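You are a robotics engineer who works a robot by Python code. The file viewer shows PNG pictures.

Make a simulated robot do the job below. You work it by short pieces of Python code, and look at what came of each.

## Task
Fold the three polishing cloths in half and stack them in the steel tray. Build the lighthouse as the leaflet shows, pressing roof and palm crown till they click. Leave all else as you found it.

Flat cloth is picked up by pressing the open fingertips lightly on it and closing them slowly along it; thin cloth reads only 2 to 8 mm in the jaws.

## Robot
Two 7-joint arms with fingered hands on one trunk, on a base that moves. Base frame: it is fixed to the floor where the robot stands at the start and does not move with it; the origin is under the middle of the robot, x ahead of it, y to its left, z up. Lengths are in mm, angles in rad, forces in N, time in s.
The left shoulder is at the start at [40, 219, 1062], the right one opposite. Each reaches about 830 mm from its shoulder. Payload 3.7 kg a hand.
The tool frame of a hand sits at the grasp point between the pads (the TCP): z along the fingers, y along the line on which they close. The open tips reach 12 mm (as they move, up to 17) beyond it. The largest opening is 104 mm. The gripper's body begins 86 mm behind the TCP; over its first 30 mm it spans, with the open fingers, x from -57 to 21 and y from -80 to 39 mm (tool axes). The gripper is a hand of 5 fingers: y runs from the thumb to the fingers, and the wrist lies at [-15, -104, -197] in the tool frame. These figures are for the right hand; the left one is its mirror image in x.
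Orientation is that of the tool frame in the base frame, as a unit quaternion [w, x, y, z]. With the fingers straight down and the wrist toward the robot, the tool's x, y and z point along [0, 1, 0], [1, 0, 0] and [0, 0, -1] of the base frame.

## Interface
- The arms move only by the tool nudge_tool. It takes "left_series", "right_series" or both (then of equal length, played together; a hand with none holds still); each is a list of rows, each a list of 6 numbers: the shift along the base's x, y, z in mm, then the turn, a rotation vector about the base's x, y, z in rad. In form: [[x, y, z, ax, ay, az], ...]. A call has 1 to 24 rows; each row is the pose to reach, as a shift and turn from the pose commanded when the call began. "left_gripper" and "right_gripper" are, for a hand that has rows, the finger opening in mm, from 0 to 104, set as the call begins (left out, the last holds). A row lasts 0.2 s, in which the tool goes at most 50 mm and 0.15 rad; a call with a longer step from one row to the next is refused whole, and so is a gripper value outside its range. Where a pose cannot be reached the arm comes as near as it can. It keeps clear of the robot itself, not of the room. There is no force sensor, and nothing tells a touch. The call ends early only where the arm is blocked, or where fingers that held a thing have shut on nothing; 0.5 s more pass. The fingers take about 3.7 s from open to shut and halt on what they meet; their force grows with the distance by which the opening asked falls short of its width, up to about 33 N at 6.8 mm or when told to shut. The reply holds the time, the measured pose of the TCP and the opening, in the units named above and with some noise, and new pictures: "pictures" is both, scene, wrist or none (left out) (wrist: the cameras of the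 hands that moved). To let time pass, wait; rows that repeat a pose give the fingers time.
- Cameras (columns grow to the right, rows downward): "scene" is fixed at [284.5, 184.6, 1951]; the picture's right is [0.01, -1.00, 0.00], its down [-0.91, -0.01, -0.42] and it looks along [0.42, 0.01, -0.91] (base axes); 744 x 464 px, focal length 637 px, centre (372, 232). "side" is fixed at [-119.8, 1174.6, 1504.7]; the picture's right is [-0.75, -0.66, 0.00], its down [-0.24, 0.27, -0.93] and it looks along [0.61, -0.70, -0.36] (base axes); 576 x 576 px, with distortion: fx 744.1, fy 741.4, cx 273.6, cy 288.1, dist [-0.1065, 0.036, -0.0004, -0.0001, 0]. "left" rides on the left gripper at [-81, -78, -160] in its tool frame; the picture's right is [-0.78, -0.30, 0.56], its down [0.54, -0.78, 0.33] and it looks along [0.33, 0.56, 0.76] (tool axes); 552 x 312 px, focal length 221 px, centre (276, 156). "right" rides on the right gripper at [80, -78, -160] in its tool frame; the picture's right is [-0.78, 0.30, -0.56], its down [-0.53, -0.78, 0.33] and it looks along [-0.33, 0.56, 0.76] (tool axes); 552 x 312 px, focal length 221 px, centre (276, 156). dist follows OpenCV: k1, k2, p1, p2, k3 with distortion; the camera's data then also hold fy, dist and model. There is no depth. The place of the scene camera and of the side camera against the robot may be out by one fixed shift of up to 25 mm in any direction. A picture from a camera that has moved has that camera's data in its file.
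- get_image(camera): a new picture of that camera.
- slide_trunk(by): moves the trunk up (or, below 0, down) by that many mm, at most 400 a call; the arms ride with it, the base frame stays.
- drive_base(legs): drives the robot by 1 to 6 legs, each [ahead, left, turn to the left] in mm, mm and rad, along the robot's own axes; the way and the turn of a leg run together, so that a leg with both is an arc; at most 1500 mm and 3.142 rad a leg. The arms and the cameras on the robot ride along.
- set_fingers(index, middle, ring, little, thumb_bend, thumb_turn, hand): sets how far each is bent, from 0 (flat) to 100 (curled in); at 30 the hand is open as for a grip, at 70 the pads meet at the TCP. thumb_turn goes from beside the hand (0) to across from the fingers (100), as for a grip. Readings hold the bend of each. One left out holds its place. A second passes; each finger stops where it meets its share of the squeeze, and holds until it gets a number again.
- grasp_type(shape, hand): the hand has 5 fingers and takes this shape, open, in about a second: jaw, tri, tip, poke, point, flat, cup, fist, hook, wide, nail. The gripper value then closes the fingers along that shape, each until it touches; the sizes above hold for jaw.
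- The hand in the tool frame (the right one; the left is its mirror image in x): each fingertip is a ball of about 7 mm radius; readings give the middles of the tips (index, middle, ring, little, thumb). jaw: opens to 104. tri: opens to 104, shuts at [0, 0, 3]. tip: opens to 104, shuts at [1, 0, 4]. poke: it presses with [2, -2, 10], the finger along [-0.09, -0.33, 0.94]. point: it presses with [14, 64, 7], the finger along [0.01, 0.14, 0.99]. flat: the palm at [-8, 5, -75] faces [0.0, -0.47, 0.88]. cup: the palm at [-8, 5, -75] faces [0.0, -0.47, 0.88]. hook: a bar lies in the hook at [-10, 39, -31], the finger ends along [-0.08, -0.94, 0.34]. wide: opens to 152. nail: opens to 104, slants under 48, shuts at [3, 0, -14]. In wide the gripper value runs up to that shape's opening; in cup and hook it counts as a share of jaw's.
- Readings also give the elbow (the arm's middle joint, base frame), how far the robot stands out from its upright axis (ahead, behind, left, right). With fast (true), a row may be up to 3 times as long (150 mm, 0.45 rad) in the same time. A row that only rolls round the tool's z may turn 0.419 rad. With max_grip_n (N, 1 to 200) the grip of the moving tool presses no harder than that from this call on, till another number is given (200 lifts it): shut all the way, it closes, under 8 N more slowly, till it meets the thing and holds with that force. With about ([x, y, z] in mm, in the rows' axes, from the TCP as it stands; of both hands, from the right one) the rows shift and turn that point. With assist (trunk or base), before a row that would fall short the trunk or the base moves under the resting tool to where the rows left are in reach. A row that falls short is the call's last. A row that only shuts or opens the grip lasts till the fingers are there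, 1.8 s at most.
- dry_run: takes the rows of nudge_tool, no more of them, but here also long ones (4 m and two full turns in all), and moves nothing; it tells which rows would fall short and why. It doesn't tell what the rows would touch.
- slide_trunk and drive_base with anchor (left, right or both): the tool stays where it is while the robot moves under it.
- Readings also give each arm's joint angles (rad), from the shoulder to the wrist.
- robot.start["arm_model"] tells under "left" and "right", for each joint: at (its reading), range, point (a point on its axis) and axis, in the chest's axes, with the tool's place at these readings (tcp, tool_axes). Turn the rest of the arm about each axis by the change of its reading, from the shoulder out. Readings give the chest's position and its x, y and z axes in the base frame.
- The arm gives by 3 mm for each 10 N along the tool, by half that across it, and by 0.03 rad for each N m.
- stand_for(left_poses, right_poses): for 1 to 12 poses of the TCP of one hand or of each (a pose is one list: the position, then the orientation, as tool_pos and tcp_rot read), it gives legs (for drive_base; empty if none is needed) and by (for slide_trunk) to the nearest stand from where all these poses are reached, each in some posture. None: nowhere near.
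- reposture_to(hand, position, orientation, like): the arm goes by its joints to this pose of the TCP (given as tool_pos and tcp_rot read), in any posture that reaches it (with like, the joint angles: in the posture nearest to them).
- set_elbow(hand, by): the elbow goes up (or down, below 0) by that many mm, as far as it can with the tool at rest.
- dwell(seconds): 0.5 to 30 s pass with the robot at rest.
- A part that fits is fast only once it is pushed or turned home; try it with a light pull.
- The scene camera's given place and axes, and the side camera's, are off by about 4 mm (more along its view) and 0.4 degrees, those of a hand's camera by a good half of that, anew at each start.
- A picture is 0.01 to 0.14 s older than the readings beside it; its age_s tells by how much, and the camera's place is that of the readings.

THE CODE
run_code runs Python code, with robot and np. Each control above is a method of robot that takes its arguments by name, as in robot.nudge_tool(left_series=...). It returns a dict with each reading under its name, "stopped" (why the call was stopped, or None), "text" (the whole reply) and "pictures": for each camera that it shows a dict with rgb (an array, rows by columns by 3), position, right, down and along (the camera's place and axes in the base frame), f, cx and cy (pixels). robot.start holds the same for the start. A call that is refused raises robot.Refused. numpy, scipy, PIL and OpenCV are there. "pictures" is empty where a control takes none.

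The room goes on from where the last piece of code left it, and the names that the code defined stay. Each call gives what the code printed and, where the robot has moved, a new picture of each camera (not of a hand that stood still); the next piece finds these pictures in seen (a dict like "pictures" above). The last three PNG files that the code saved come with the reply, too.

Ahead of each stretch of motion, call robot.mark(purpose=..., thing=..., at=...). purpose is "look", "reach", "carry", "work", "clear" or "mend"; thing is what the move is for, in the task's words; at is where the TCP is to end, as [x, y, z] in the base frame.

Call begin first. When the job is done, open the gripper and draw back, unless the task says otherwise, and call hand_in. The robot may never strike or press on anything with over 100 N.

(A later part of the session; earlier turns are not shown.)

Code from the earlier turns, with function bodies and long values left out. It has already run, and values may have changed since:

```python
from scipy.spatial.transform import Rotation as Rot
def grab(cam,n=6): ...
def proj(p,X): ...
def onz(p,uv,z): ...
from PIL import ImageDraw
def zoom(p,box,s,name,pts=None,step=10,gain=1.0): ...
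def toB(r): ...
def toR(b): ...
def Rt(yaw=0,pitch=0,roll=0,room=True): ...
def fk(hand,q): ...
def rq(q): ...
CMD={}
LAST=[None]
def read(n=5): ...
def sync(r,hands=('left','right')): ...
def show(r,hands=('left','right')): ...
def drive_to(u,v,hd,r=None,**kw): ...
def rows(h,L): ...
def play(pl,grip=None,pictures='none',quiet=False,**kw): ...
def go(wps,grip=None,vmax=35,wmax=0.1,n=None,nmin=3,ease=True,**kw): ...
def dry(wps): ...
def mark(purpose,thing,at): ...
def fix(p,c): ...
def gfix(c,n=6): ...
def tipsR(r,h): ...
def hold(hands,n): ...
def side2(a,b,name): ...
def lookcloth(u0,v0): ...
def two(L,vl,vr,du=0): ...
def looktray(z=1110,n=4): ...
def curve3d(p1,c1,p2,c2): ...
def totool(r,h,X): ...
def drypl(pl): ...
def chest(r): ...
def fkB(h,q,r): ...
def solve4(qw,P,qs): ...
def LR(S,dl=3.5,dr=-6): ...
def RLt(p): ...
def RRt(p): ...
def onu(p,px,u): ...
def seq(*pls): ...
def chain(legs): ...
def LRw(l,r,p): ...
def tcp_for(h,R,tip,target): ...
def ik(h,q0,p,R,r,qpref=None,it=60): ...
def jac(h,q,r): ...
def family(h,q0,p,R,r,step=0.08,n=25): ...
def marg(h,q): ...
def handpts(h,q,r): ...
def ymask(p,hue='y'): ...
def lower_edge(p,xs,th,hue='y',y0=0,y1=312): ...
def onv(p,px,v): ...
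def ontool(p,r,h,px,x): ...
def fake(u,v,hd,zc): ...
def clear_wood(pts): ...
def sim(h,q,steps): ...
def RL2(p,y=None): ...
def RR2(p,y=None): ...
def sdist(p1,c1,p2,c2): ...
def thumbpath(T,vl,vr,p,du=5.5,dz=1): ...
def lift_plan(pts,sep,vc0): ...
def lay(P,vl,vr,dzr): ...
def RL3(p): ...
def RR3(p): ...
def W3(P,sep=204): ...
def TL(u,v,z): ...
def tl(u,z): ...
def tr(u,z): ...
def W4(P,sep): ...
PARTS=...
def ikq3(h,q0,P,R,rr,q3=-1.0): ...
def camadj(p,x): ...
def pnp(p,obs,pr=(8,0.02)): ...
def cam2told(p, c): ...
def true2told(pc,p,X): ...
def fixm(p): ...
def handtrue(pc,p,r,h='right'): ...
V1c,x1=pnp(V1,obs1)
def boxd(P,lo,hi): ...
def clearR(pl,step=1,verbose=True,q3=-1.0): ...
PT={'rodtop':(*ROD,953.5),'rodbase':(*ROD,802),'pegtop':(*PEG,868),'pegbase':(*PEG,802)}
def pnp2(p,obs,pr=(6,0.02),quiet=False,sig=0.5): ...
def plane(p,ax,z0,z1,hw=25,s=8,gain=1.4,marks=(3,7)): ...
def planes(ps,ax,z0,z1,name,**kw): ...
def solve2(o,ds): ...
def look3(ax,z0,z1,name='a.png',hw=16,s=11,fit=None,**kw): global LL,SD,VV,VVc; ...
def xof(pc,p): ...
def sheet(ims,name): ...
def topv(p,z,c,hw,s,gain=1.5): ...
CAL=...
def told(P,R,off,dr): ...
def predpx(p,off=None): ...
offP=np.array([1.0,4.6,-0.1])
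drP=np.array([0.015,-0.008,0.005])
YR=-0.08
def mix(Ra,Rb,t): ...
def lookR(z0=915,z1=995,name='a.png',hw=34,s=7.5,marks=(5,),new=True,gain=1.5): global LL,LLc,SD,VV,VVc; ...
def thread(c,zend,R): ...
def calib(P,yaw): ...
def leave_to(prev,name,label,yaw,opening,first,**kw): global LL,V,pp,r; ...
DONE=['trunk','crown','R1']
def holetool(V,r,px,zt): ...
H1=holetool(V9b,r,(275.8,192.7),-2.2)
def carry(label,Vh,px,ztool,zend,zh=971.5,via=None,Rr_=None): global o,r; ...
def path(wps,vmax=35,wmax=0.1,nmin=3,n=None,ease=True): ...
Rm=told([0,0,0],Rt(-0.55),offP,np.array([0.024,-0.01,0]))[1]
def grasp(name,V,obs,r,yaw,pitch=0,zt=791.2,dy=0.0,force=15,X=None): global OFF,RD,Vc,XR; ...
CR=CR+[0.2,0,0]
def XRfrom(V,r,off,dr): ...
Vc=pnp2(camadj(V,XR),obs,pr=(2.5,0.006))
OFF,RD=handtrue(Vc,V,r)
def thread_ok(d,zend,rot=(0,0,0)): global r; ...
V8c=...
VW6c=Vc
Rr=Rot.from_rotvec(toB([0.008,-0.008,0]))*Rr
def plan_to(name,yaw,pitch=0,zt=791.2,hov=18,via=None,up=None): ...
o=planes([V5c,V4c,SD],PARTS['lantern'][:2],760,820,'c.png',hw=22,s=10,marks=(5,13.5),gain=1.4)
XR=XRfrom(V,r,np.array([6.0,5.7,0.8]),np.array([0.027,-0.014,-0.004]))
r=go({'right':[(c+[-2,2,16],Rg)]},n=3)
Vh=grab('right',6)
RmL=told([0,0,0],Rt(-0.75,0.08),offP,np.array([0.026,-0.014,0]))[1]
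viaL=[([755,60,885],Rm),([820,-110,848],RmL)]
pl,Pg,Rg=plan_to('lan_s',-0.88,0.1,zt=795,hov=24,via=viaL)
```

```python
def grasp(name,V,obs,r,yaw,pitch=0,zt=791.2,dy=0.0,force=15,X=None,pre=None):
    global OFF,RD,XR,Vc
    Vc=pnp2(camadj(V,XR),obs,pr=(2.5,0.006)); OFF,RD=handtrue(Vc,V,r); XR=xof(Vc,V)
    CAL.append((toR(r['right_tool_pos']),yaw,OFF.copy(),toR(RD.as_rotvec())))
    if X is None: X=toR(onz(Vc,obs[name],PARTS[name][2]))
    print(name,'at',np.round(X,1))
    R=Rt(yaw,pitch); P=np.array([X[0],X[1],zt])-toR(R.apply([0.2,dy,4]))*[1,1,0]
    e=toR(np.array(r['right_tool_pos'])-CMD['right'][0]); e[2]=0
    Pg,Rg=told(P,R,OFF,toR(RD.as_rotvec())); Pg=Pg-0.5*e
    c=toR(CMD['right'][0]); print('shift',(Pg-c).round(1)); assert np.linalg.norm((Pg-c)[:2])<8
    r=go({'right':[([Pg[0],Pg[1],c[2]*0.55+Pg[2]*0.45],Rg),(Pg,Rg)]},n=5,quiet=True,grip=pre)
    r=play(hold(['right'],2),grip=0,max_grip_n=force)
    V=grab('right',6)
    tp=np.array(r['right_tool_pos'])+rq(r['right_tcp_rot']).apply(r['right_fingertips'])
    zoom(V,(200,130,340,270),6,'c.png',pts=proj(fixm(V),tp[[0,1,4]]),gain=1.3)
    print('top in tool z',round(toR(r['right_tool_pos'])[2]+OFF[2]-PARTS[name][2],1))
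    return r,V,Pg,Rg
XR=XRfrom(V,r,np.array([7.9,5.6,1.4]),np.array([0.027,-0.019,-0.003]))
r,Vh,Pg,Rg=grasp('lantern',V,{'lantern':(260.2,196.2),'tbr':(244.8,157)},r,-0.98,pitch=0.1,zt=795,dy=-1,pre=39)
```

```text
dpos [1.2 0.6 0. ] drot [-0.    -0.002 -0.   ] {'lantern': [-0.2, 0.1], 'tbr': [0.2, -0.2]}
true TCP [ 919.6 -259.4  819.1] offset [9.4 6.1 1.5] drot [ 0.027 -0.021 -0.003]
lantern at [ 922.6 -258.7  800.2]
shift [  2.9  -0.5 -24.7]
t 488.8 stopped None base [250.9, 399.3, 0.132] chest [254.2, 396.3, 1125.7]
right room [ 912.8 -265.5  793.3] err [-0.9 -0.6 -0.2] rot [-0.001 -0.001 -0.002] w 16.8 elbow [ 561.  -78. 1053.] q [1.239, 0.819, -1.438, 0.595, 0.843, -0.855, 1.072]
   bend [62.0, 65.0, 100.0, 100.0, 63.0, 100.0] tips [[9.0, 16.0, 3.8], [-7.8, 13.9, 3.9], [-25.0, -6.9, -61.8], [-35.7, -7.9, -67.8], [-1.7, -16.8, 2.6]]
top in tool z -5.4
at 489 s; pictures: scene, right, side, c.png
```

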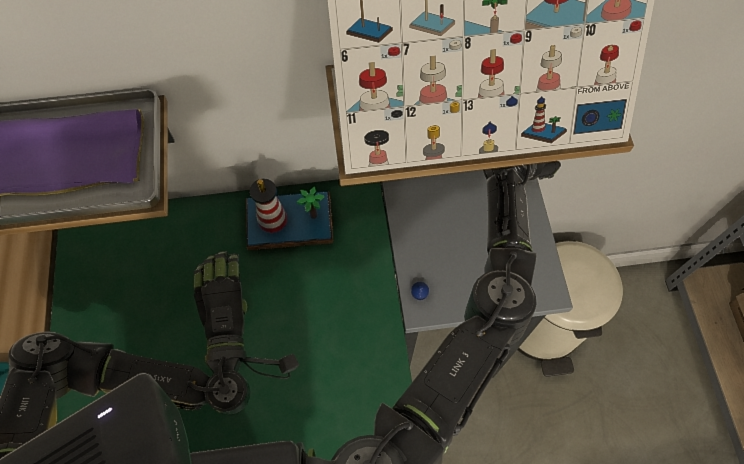

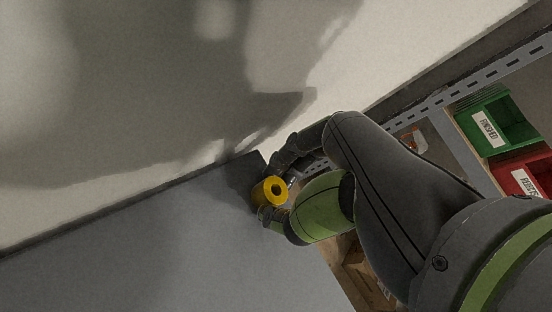

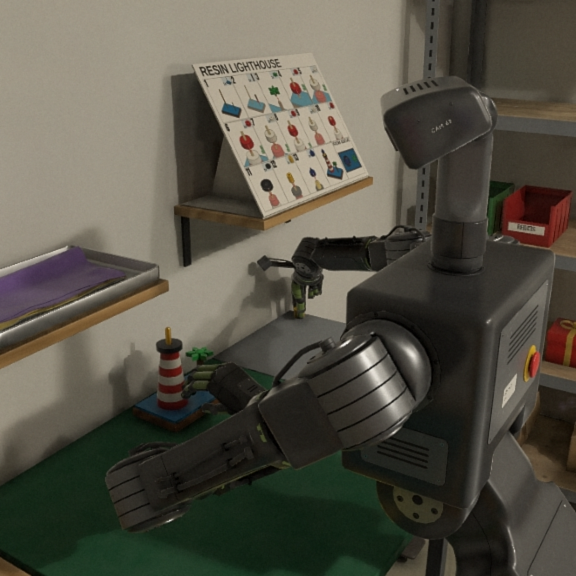

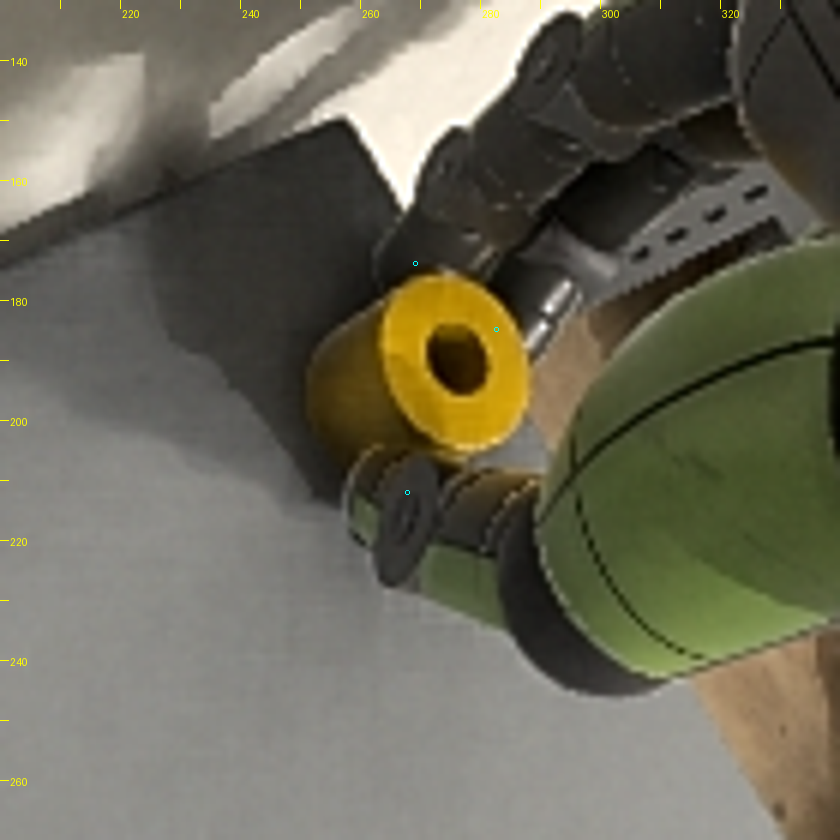

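```python
RrL=Rot.from_rotvec(toB([0.008,-0.008,0]))*told([0,0,0],Rt(YR,0.1),offP,drP)[1]
RmL2=told([0,0,0],Rt(-0.75,0.1),offP,np.array([0.026,-0.014,0]))[1]; RmL3=told([0,0,0],Rt(-0.4,0.1),offP,np.array([0.02,-0.01,0]))[1]
def carry(label,Vh,px,ztool,zend,zh=971.5,via=None,Rr_=None,H=None,z0=885):
    global r,o
    Rr_=Rr_ or Rr
    if H is None: H=holetool(Vh,LAST[0],px,ztool)
    d=toR(Rr_.apply(H)-Rr.apply(H1)); print('hole in tool',np.round(H,1),'shift',-d.round(1))
    Pr=np.array([CR[0]-d[0],CR[1]-d[1],zh]); c=toR(CMD['right'][0]); Rg=CMD['right'][1]
    w=[(c+[-1,1,30],Rg)]+via+[([782,180,zh-10],mix(via[-1][1],Rr_,0.6)),(Pr+[-30,-13,7],Rr_),(Pr,Rr_)]
    pl=path({'right':w},vmax=42)
    out=clearR(pl,1,False,-1.45)
    assert out[:,6].min()>47 and out[:,7].min()>52 and out[:,8].min()>35 and out[:,9].min()>33,out.round(0)
    mark('carry',label,[Pr[0],Pr[1],zend])
    r=play(pl); o=lookR(z0,z0+107,hw=33,s=7.5)
carry('yellow lantern',Vh,(276,189.7),-5.4,940,zh=976.5,via=[([820,-110,848],RmL2),([752,65,894],RmL3)],Rr_=RrL,z0=895)
```

```text
hole in tool [ 2.   1.  -5.4] shift [-1.1 -1.9 -3.3]
min forearm,hand,cam,cam-tray [ 62.  67. 101.  40.] q [ 1.57  0.53 -1.45  1.72  0.87 -1.46  1.26]
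t 494.6 stopped None base [250.9, 399.3, 0.132] chest [254.1, 398.2, 1126.7]
right room [878.5 259.1 977. ] err [-0.8 -0.3  0.5] rot [ 0.001 -0.004 -0.001] w 18.5 elbow [ 625.   -5. 1116.] q [1.518, 0.534, -1.384, 1.737, 0.834, -1.499, 1.241]
   bend [63.0, 65.0, 100.0, 100.0, 62.0, 100.0] tips [[9.1, 16.8, 4.2], [-9.2, 13.7, 3.2], [-25.3, -4.5, -65.0], [-37.4, -4.6, -71.2], [0.4, -16.8, 2.6]]
at 495 s; pictures: scene, right, side, a.png
```

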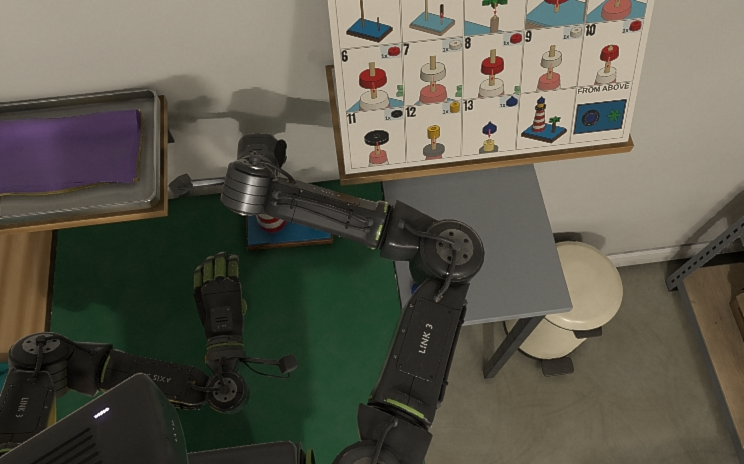

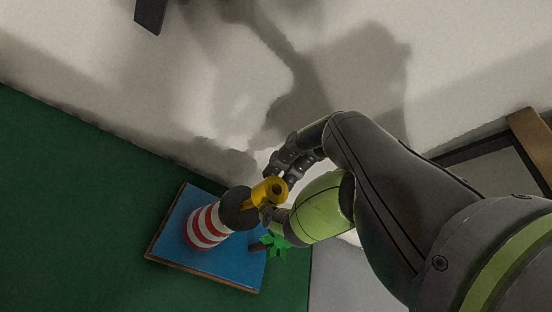

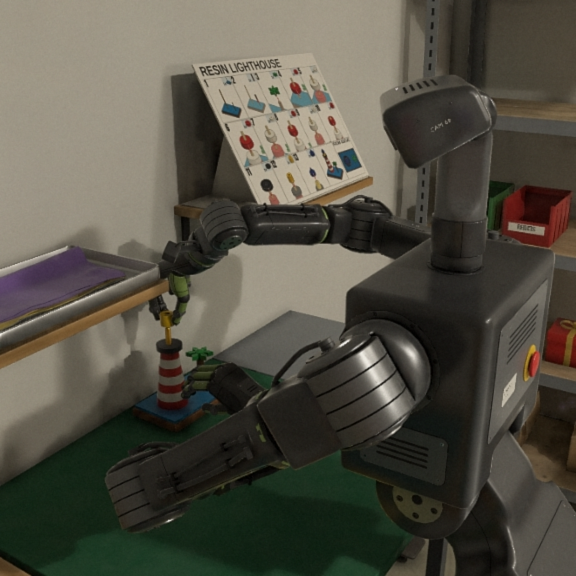

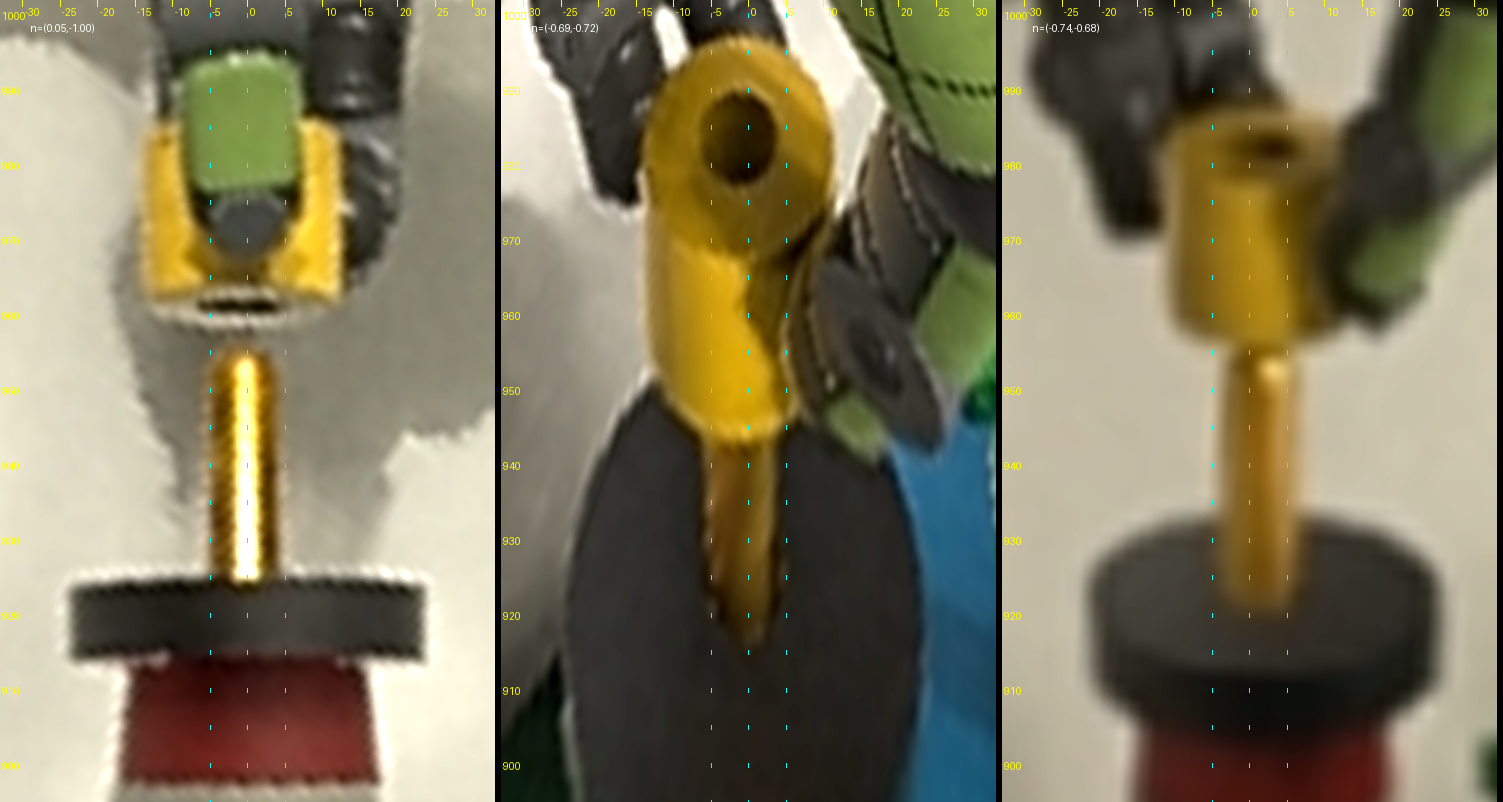

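```python
thread_ok((0.2,-0.35),939.6); DONE.append('lantern')
def circ(c,rad,z,n=40): 
    a=np.linspace(0,2*np.pi,n,endpoint=False); return np.array([toB([c[0]+rad*np.cos(t),c[1]+rad*np.sin(t),z]) for t in a])
ims=[]
for p,box in [(V1c,(20,122,104,192)),(V8c,(150,144,220,204)),(VW6c,(226,242,286,304))]:
    s=560/(box[3]-box[1]); im=zoom(p,box,s,'/tmp/t.jpg',gain=1.9); d=ImageDraw.Draw(im)
    for z,col in [(778.5,(255,255,0)),(785,(255,0,0))]:
        for q in proj(p,circ(PARTS['roof'],17,z)):
            x=(q[0]-box[0])*s;y=(q[1]-box[1])*s; d.ellipse([x-1,y-1,x+1,y+1],fill=col)
    ims.append(im)
sheet(ims,'a.png')
zoom(gfix('scene',10),(470,112,510,162),14,'b.png')
```

```text
t 496.0 stopped None base [250.9, 399.3, 0.132] chest [254.0, 398.5, 1125.9]
right room [878.8 258.5 940.2] err [-0.7 -0.6  0.6] rot [ 0.001 -0.007  0.001] w 18.5 elbow [ 623.   -8. 1101.] q [1.471, 0.545, -1.438, 1.744, 0.778, -1.442, 1.283]
   bend [62.0, 65.0, 100.0, 100.0, 62.0, 100.0] tips [[9.1, 16.8, 4.2], [-9.2, 13.7, 3.2], [-25.3, -4.5, -65.0], [-37.4, -4.6, -71.2], [-0.1, -15.3, 2.2]]
at 496 s; pictures: scene, right, side, a.png, b.png
```

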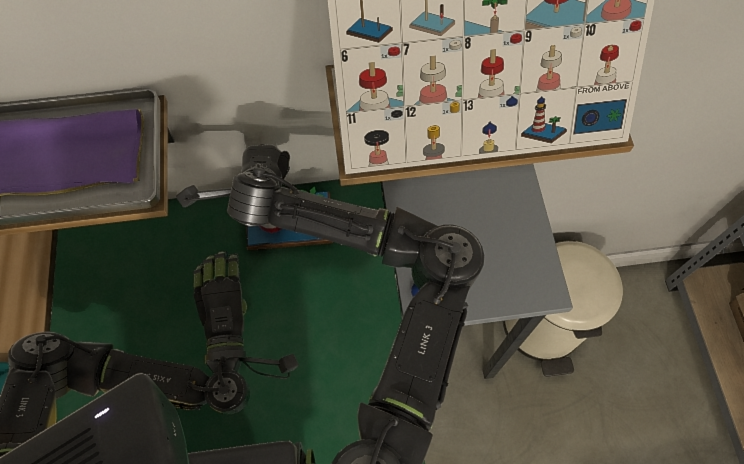

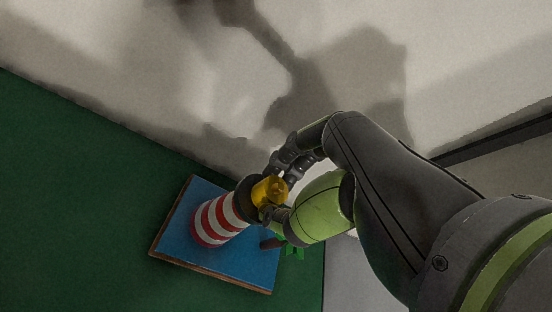

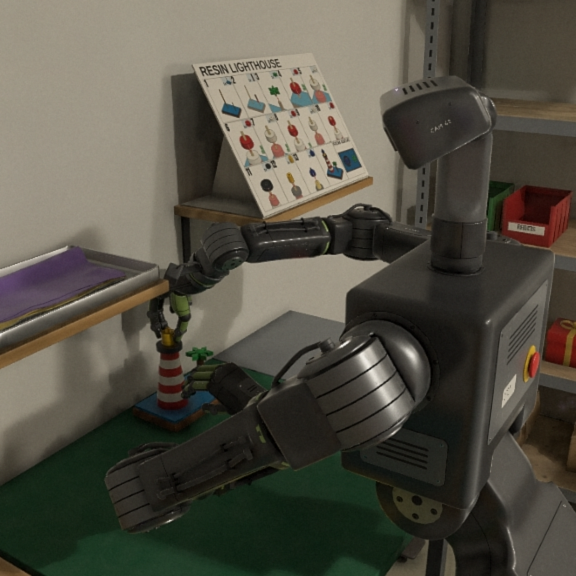

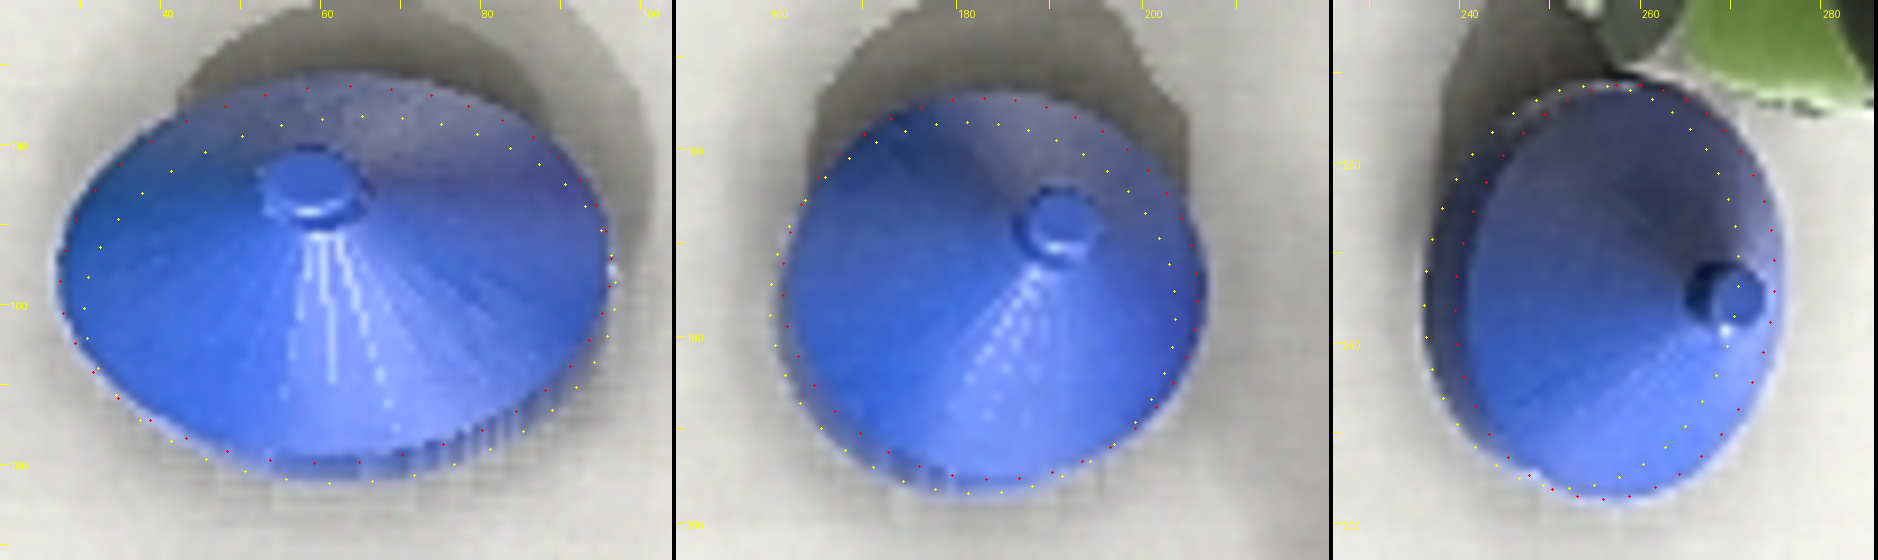

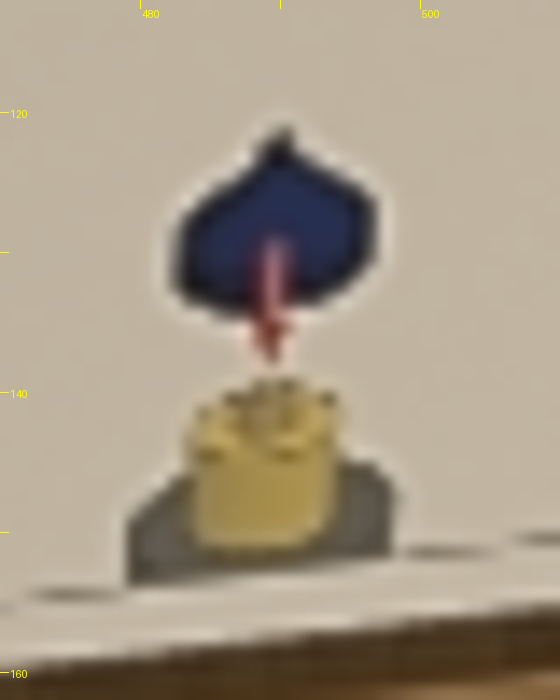

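```python
Pg,Rg=leave_to('yellow lantern','roof','blue roof',-0.45,50,36,zt=790,hov=31,via=[([735,100,900],Rm)])
```

```text
min forearm,hand,cam,cam-tray [ 62.  65. 115.  40.] q [ 1.06  1.44 -1.45  2.26  0.59 -1.23  1.5 ]
t 501.4 stopped None base [250.9, 399.3, 0.132] chest [253.2, 396.7, 1125.5]
right room [695.1 -11.  821.9] err [-0.5 -0.7  0.5] rot [0.001 0.001 0.001] w 49.6 elbow [ 396. -172. 1103.] q [1.15, 1.449, -1.546, 2.267, 0.59, -1.222, 1.506]
   bend [51.0, 51.0, 95.0, 96.0, 50.0, 100.0] tips [[9.1, 32.4, 4.4], [-7.7, 32.1, 3.7], [-25.3, -7.3, -55.8], [-36.5, -8.1, -61.4], [-0.4, -33.4, 3.2]]
{'trunk': [391.3, 232.7], 'crown': [342.0, 162.4], 'R1': [312.4, 220.4], 'W2': [371.4, 187.0], 'R3': [369.8, 127.9], 'W4': [278.5, 81.2], 'R5': [351.2, 92.6], 'W6': [258.6, 145.5], 'R7': [301.7, 150.1], 'gallery': [322.2, 90.1], 'lantern': [368.2, 91.9], 'roof': [263.2, 205.0], 'R5s': [351.7, 94.8], 'lan_s': [368.9, 94.1]}
at 501 s; pictures: scene, right, side, a.png, b.png
```

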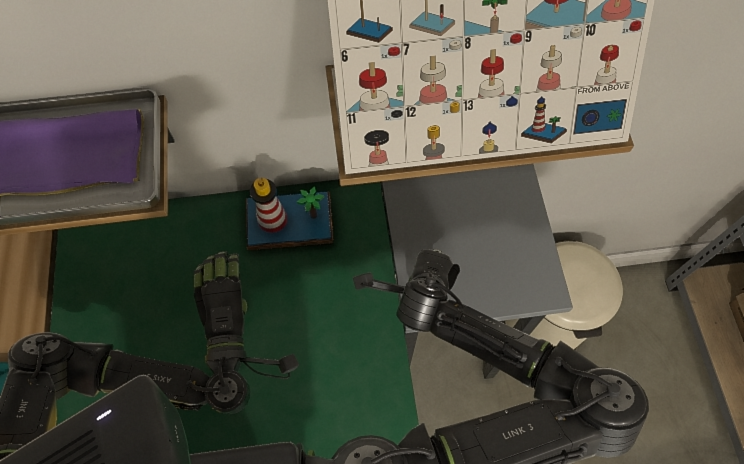

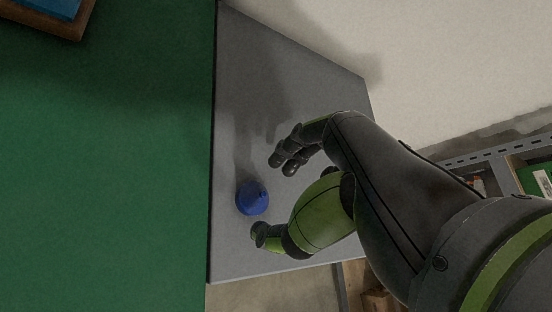

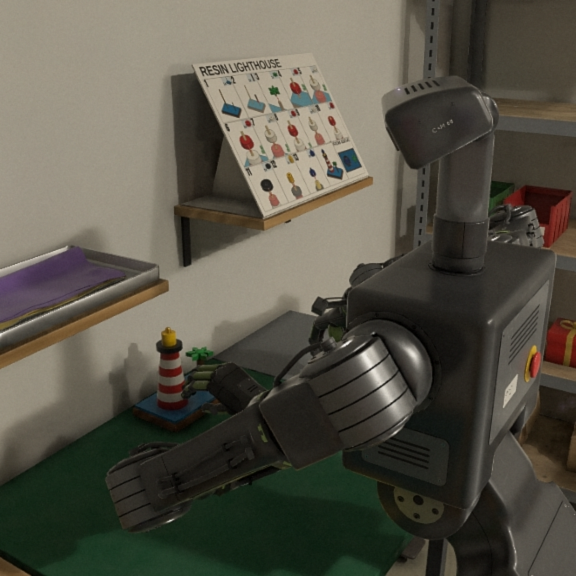

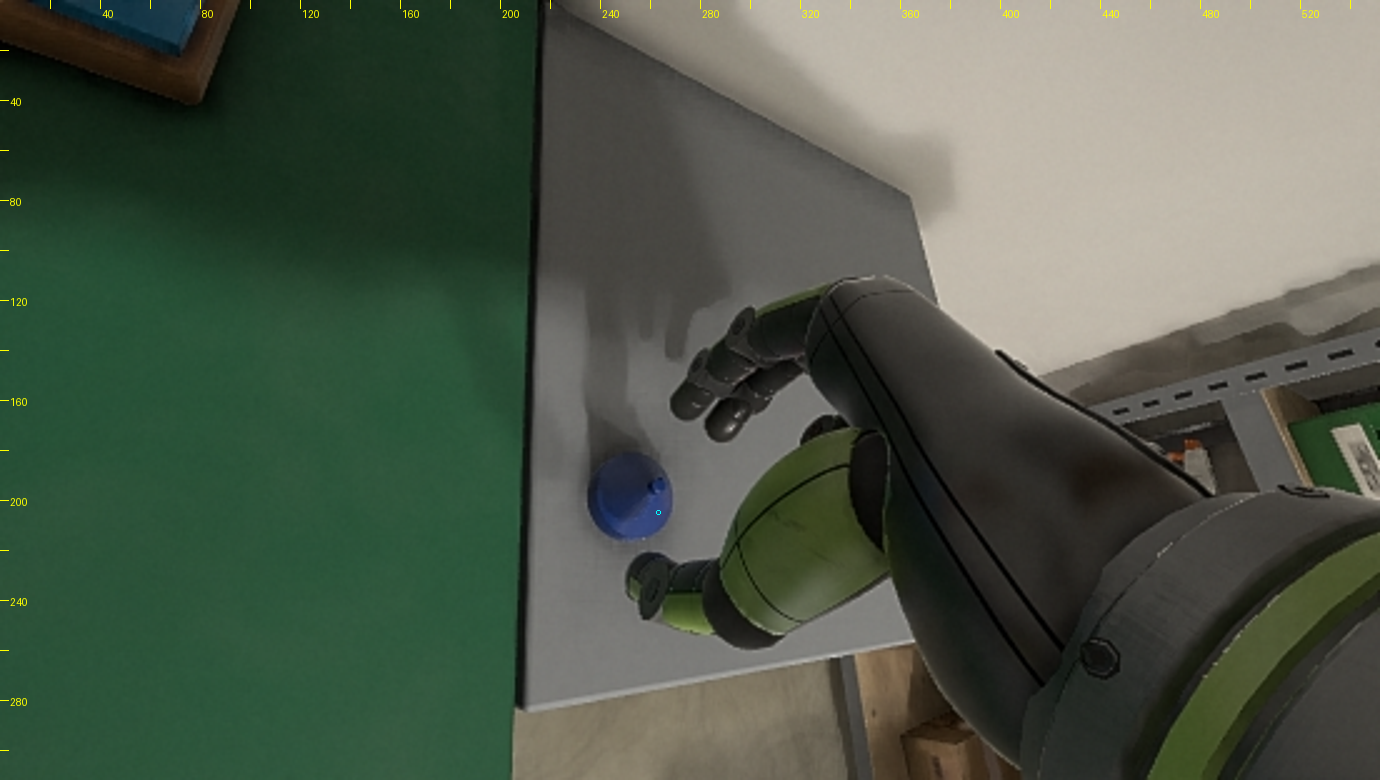

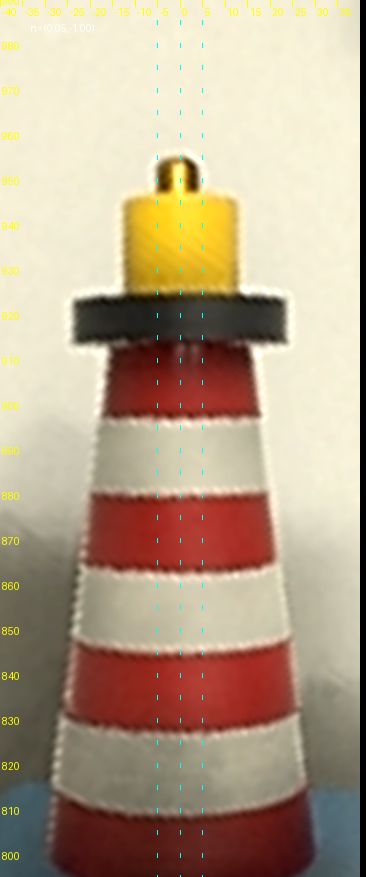

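```python
PT['tfl']=tuple(toR(onz(V8c,(111.6,278.4),778.5))); print(np.round(PT['tfl'],1))
XR=XRfrom(V,r,np.array([2.0,6.6,-0.6]),np.array([0.028,-0.005,-0.002]))
r,Vh,Pg,Rg=grasp('roof',V,{'roof':(263.4,193.6),'tbr':(364,78),'tfl':(210.8,282.4)},r,-0.45,zt=789.5,dy=-1,force=15)
Vh0=Vh
if 20<r['right_width']<32:
    mark('carry','blue roof',[CR[0],CR[1],958])
    c=toR(CMD['right'][0]); r=go({'right':[(c+[0,2,14],Rg)]},n=3)
    Vh=grab('right',6); sheet([zoom(v,(220,150,320,250),7,'/tmp/t.jpg',gain=1.6) for v in (Vh0,Vh)],'c.png')
```

```text
[629.1  33.5 778.5]
dpos [-0.6 -1.2 -0.5] drot [-0.001  0.003  0.002] {'roof': [-0.4, -0.2], 'tbr': [0.0, 0.1], 'tfl': [0.3, 0.1]}
true TCP [696.2  -5.8 820.9] offset [ 1.1  5.3 -1. ] drot [ 0.027 -0.002 -0.   ]
roof at [698.8  -4.3 804.5]
shift [  3.2   0.5 -30.9]
t 504.6 stopped None base [250.9, 399.3, 0.132] chest [253.1, 396.8, 1125.5]
right room [697.8  -9.6 791.2] err [-1.   0.2  0.7] rot [-0.    -0.002  0.005] w 26.5 elbow [ 406. -169. 1092.] q [1.082, 1.405, -1.58, 2.217, 0.49, -1.175, 1.573]
   bend [62.0, 62.0, 100.0, 100.0, 58.0, 100.0] tips [[8.7, 19.1, 4.4], [-8.9, 17.6, 3.8], [-25.0, -6.5, -62.4], [-35.8, -8.4, -68.3], [0.9, -23.0, 3.1]]
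top in tool z -14.3
t 505.5 stopped None base [250.9, 399.3, 0.132] chest [253.2, 396.8, 1125.5]
right room [698.2  -8.  804.2] err [-0.6 -0.2 -0.3] rot [-0.    -0.002  0.005] w 26.2 elbow [ 403. -170. 1096.] q [1.103, 1.415, -1.557, 2.239, 0.527, -1.201, 1.548]
   bend [62.0, 61.0, 100.0, 100.0, 58.0, 100.0] tips [[8.7, 19.1, 4.4], [-8.6, 18.3, 4.2], [-24.3, -5.3, -65.5], [-37.7, -6.0, -69.3], [-0.7, -22.9, 3.0]]
at 506 s; pictures: scene, right, side, c.png
```

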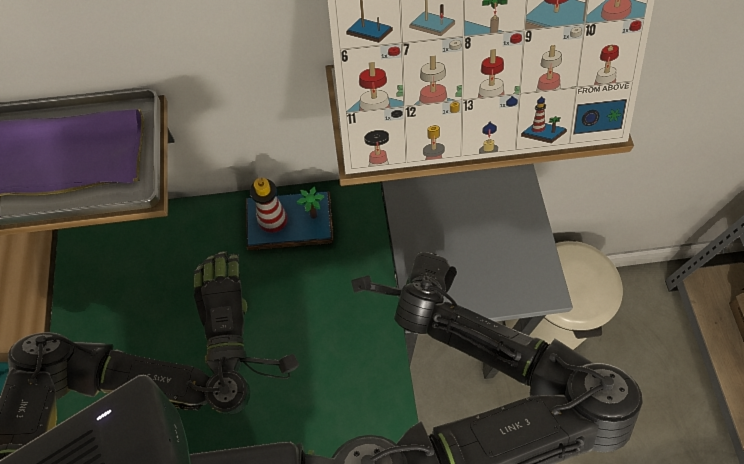

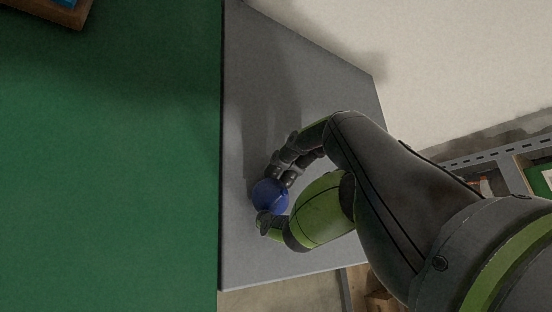

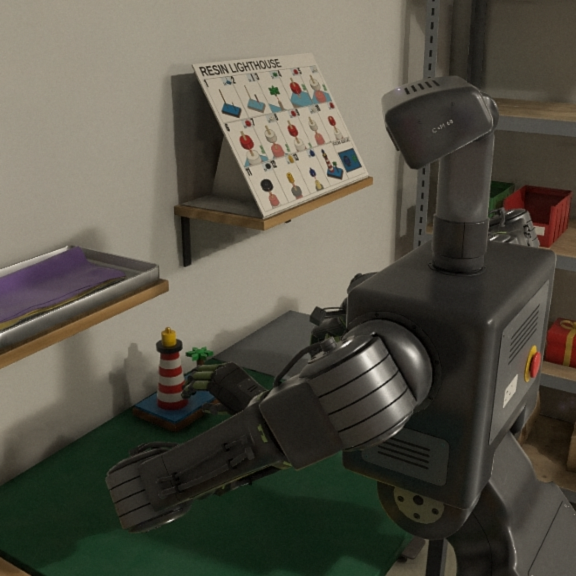

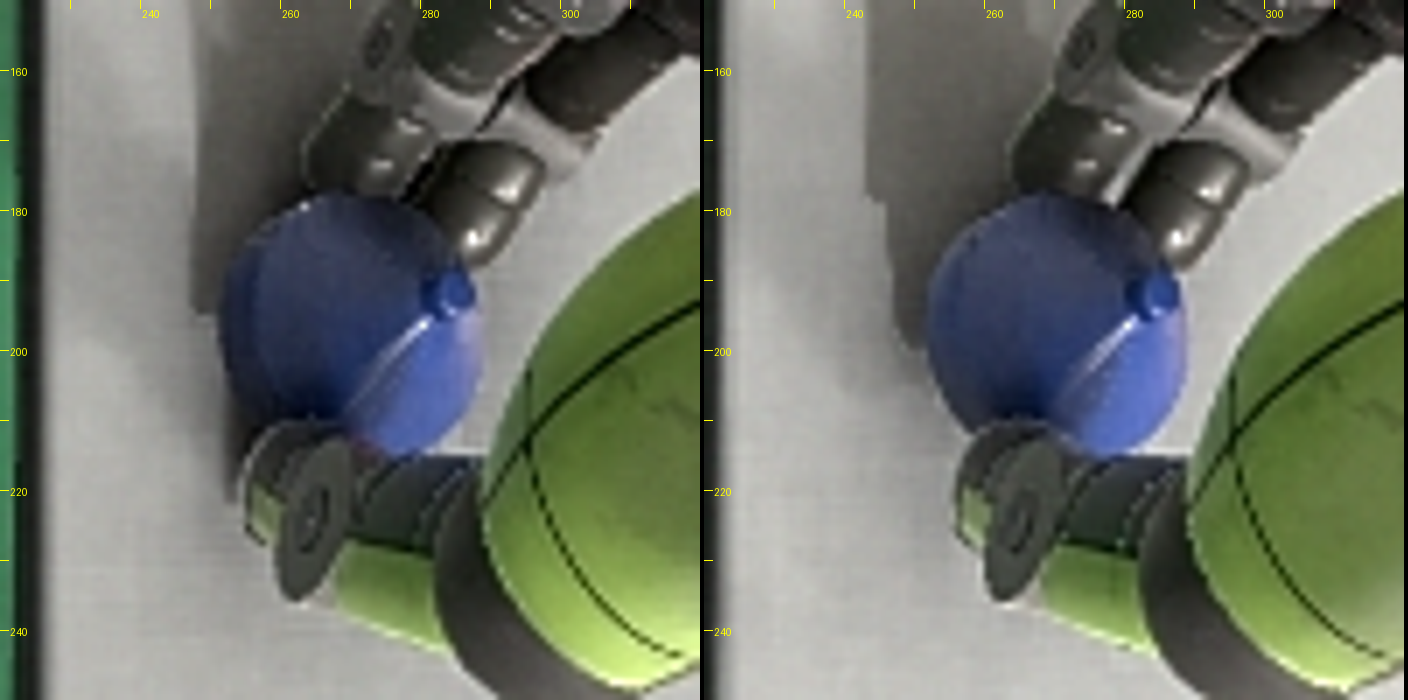

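```python
carry('blue roof',Vh,(285.0,191.9),-14.3,958,zh=972,via=[([728,95,900],mix(Rm,Rr,0.35))],z0=895)
```

```text
hole in tool [ -1.3  -1.7 -14.3] shift [  1.3   1.1 -12.1]
min forearm,hand,cam,cam-tray [ 52.  60. 121.  38.] q [ 1.58  0.49 -1.45  1.61  0.98 -1.46  1.19]
t 509.0 stopped None base [250.9, 399.3, 0.132] chest [254.2, 398.2, 1125.3]
right room [881.6 262.2 972.4] err [-0.1 -0.2  0.4] rot [-0.    -0.001 -0.002] w 26.2 elbow [ 631.    6. 1123.] q [1.55, 0.497, -1.396, 1.628, 0.956, -1.499, 1.182]
   bend [62.0, 61.0, 100.0, 100.0, 58.0, 100.0] tips [[8.7, 19.1, 4.4], [-8.6, 18.3, 4.2], [-24.3, -5.3, -65.5], [-37.7, -6.0, -69.3], [-0.7, -22.9, 3.0]]
at 509 s; pictures: scene, right, side, a.png
```

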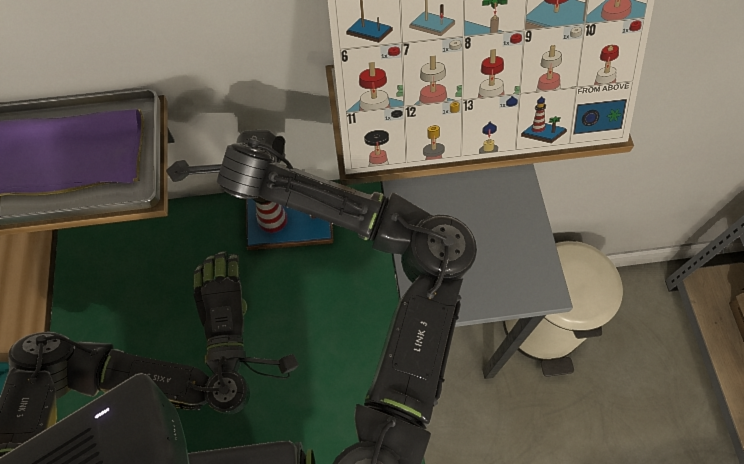

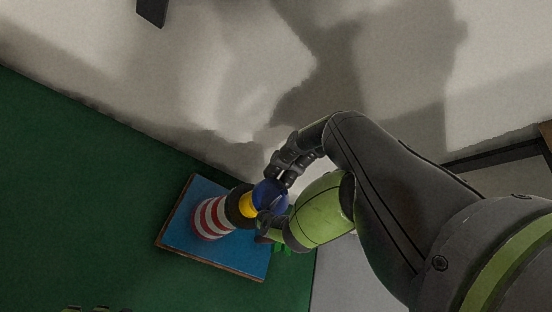

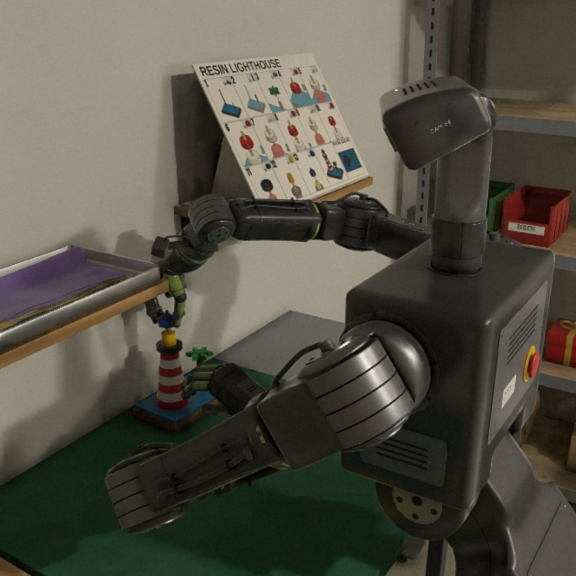

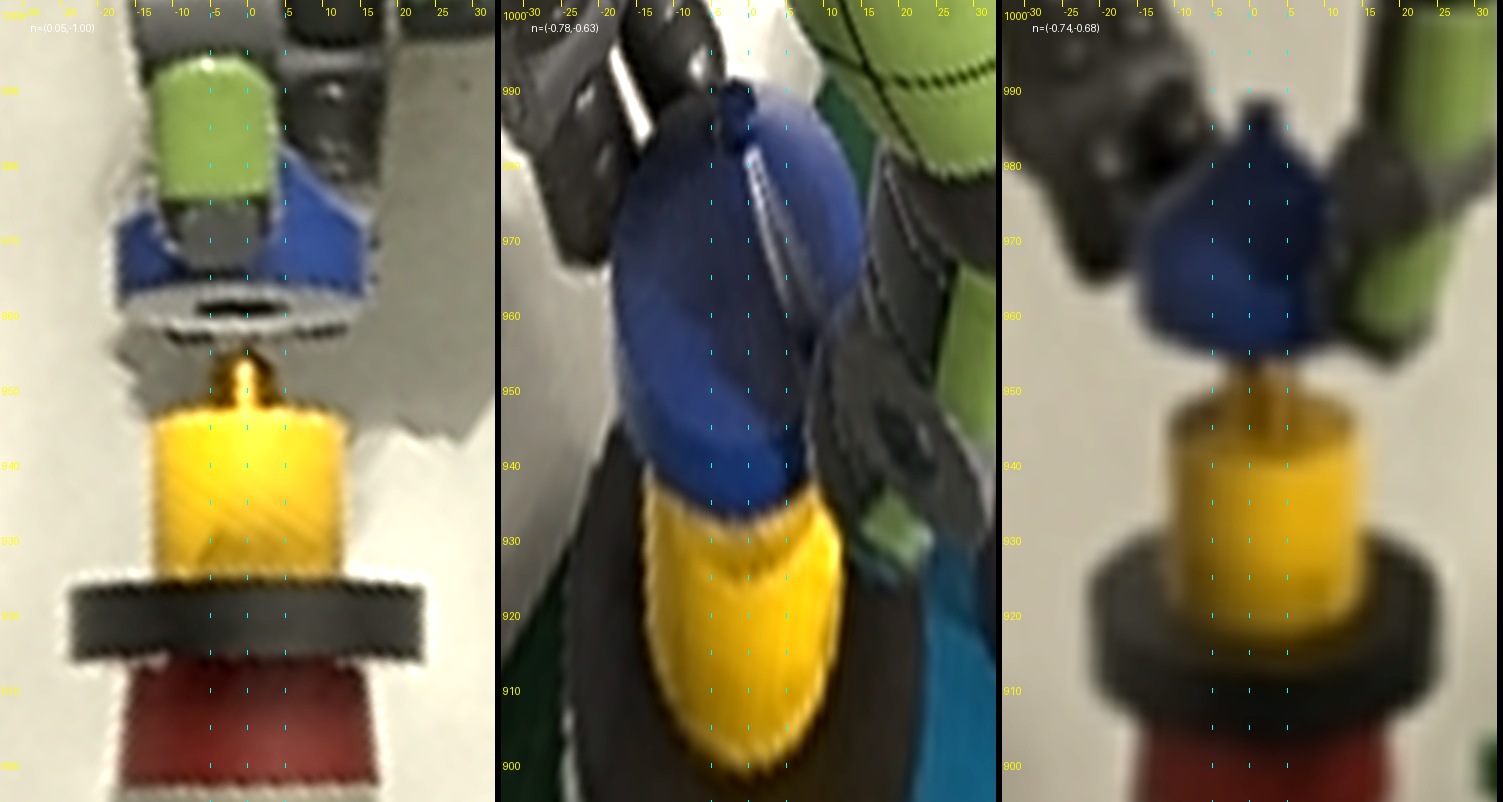

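```python
c=toR(CMD['right'][0])+[0.15,-0.4,0]; Rq=CMD['right'][1]
r=play({'right':[(toB([c[0],c[1],z]),Rq) for z in (969.5,966.5,963.5,961.2)]})
o=lookR(915,1000,hw=26,s=9.5)
```

```text
t 510.3 stopped None base [250.9, 399.3, 0.132] chest [254.2, 398.1, 1125.3]
right room [881.3 261.8 961.4] err [-0.6 -0.3  0.2] rot [-0.    -0.001 -0.002] w 25.4 elbow [ 631.    5. 1117.] q [1.529, 0.501, -1.403, 1.635, 0.937, -1.485, 1.19]
   bend [62.0, 61.0, 100.0, 100.0, 58.0, 100.0] tips [[8.7, 19.1, 4.4], [-8.7, 18.5, 3.8], [-25.0, -4.0, -64.3], [-37.7, -6.0, -69.3], [0.4, -22.6, 2.9]]
at 510 s; pictures: scene, right, side, a.png
```

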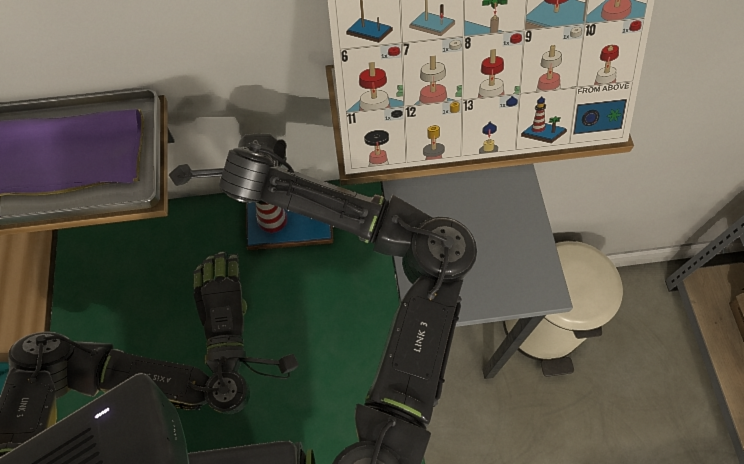

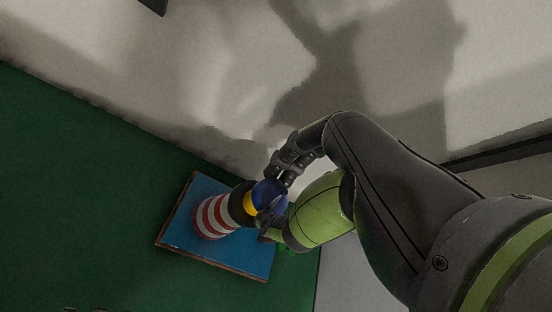

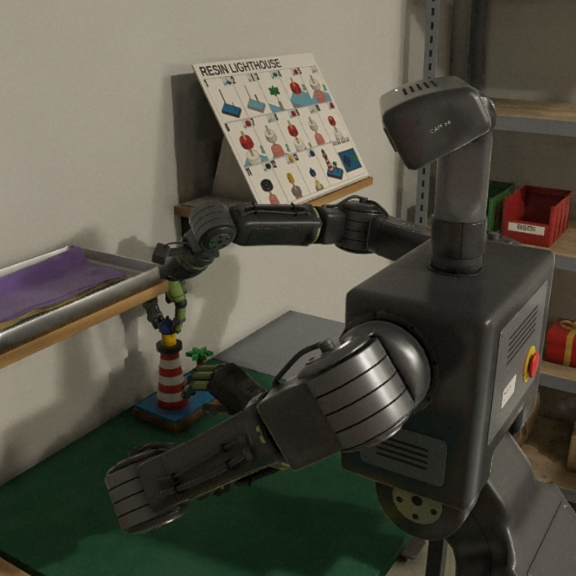

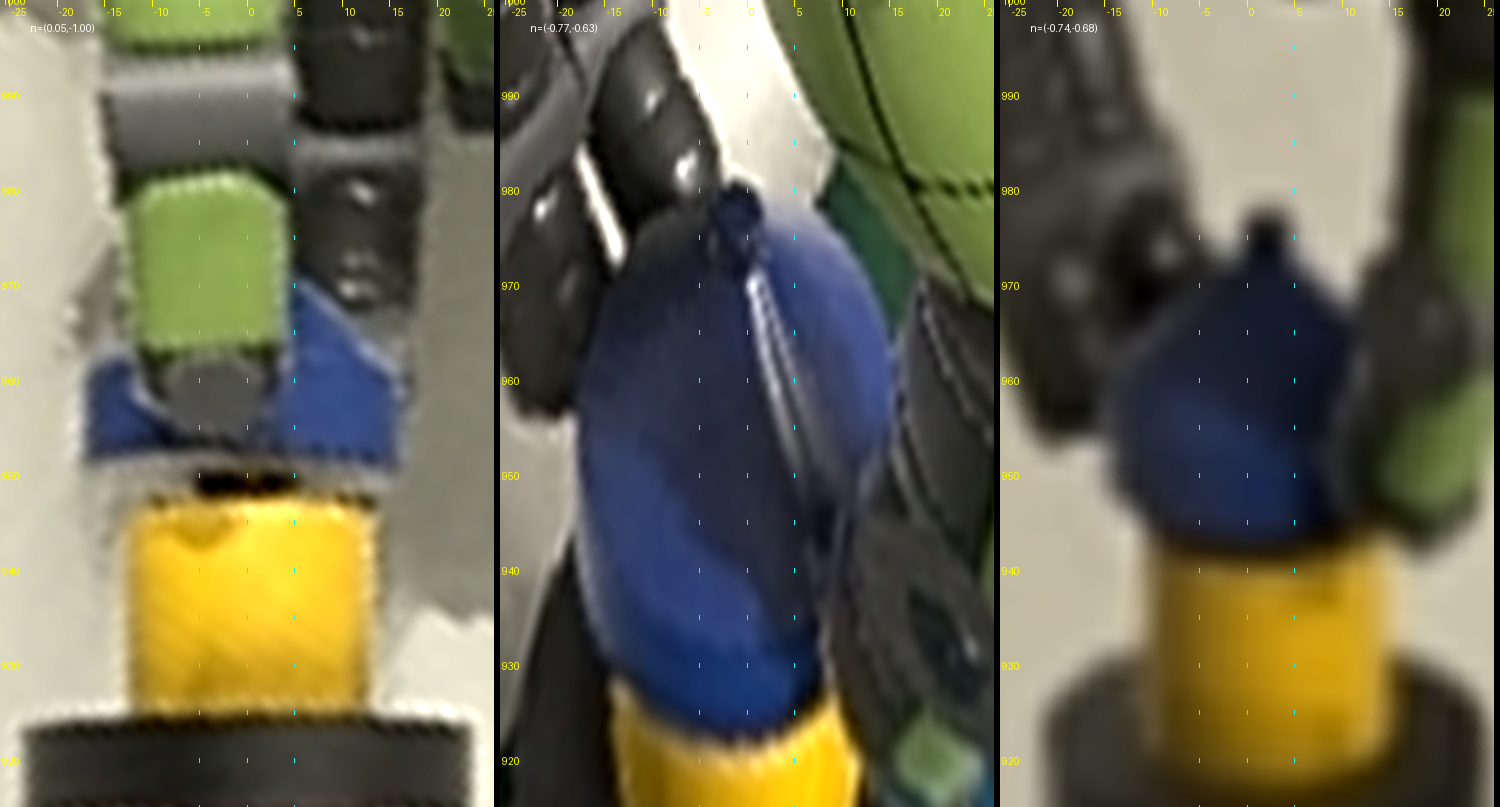

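```python
c=toR(CMD['right'][0]); mark('work','blue roof',[c[0],c[1],957])
Rq=Rot.from_rotvec(toB([-0.012,0,0]))*Rq
r=go({'right':[([c[0],c[1]+0.1,952.5],Rq)]},n=4,ease=False,grip=0,max_grip_n=33)
o=lookR(915,1000,hw=26,s=9.5)
```

```text
t 511.4 stopped None base [250.9, 399.3, 0.132] chest [252.5, 398.2, 1125.4]
right room [881.2 261.6 958.4] err [-0.7 -0.6  5.9] rot [ 0.002 -0.008 -0.001] w 21.0 elbow [ 631.    6. 1115.] q [1.522, 0.497, -1.408, 1.634, 0.92, -1.484, 1.192]
   bend [62.0, 61.0, 100.0, 100.0, 58.0, 100.0] tips [[8.2, 17.5, 4.4], [-8.7, 18.5, 3.8], [-25.0, -4.0, -64.3], [-37.7, -6.0, -69.3], [-0.4, -22.0, 2.3]]
at 511 s; pictures: scene, right, side, a.png
```

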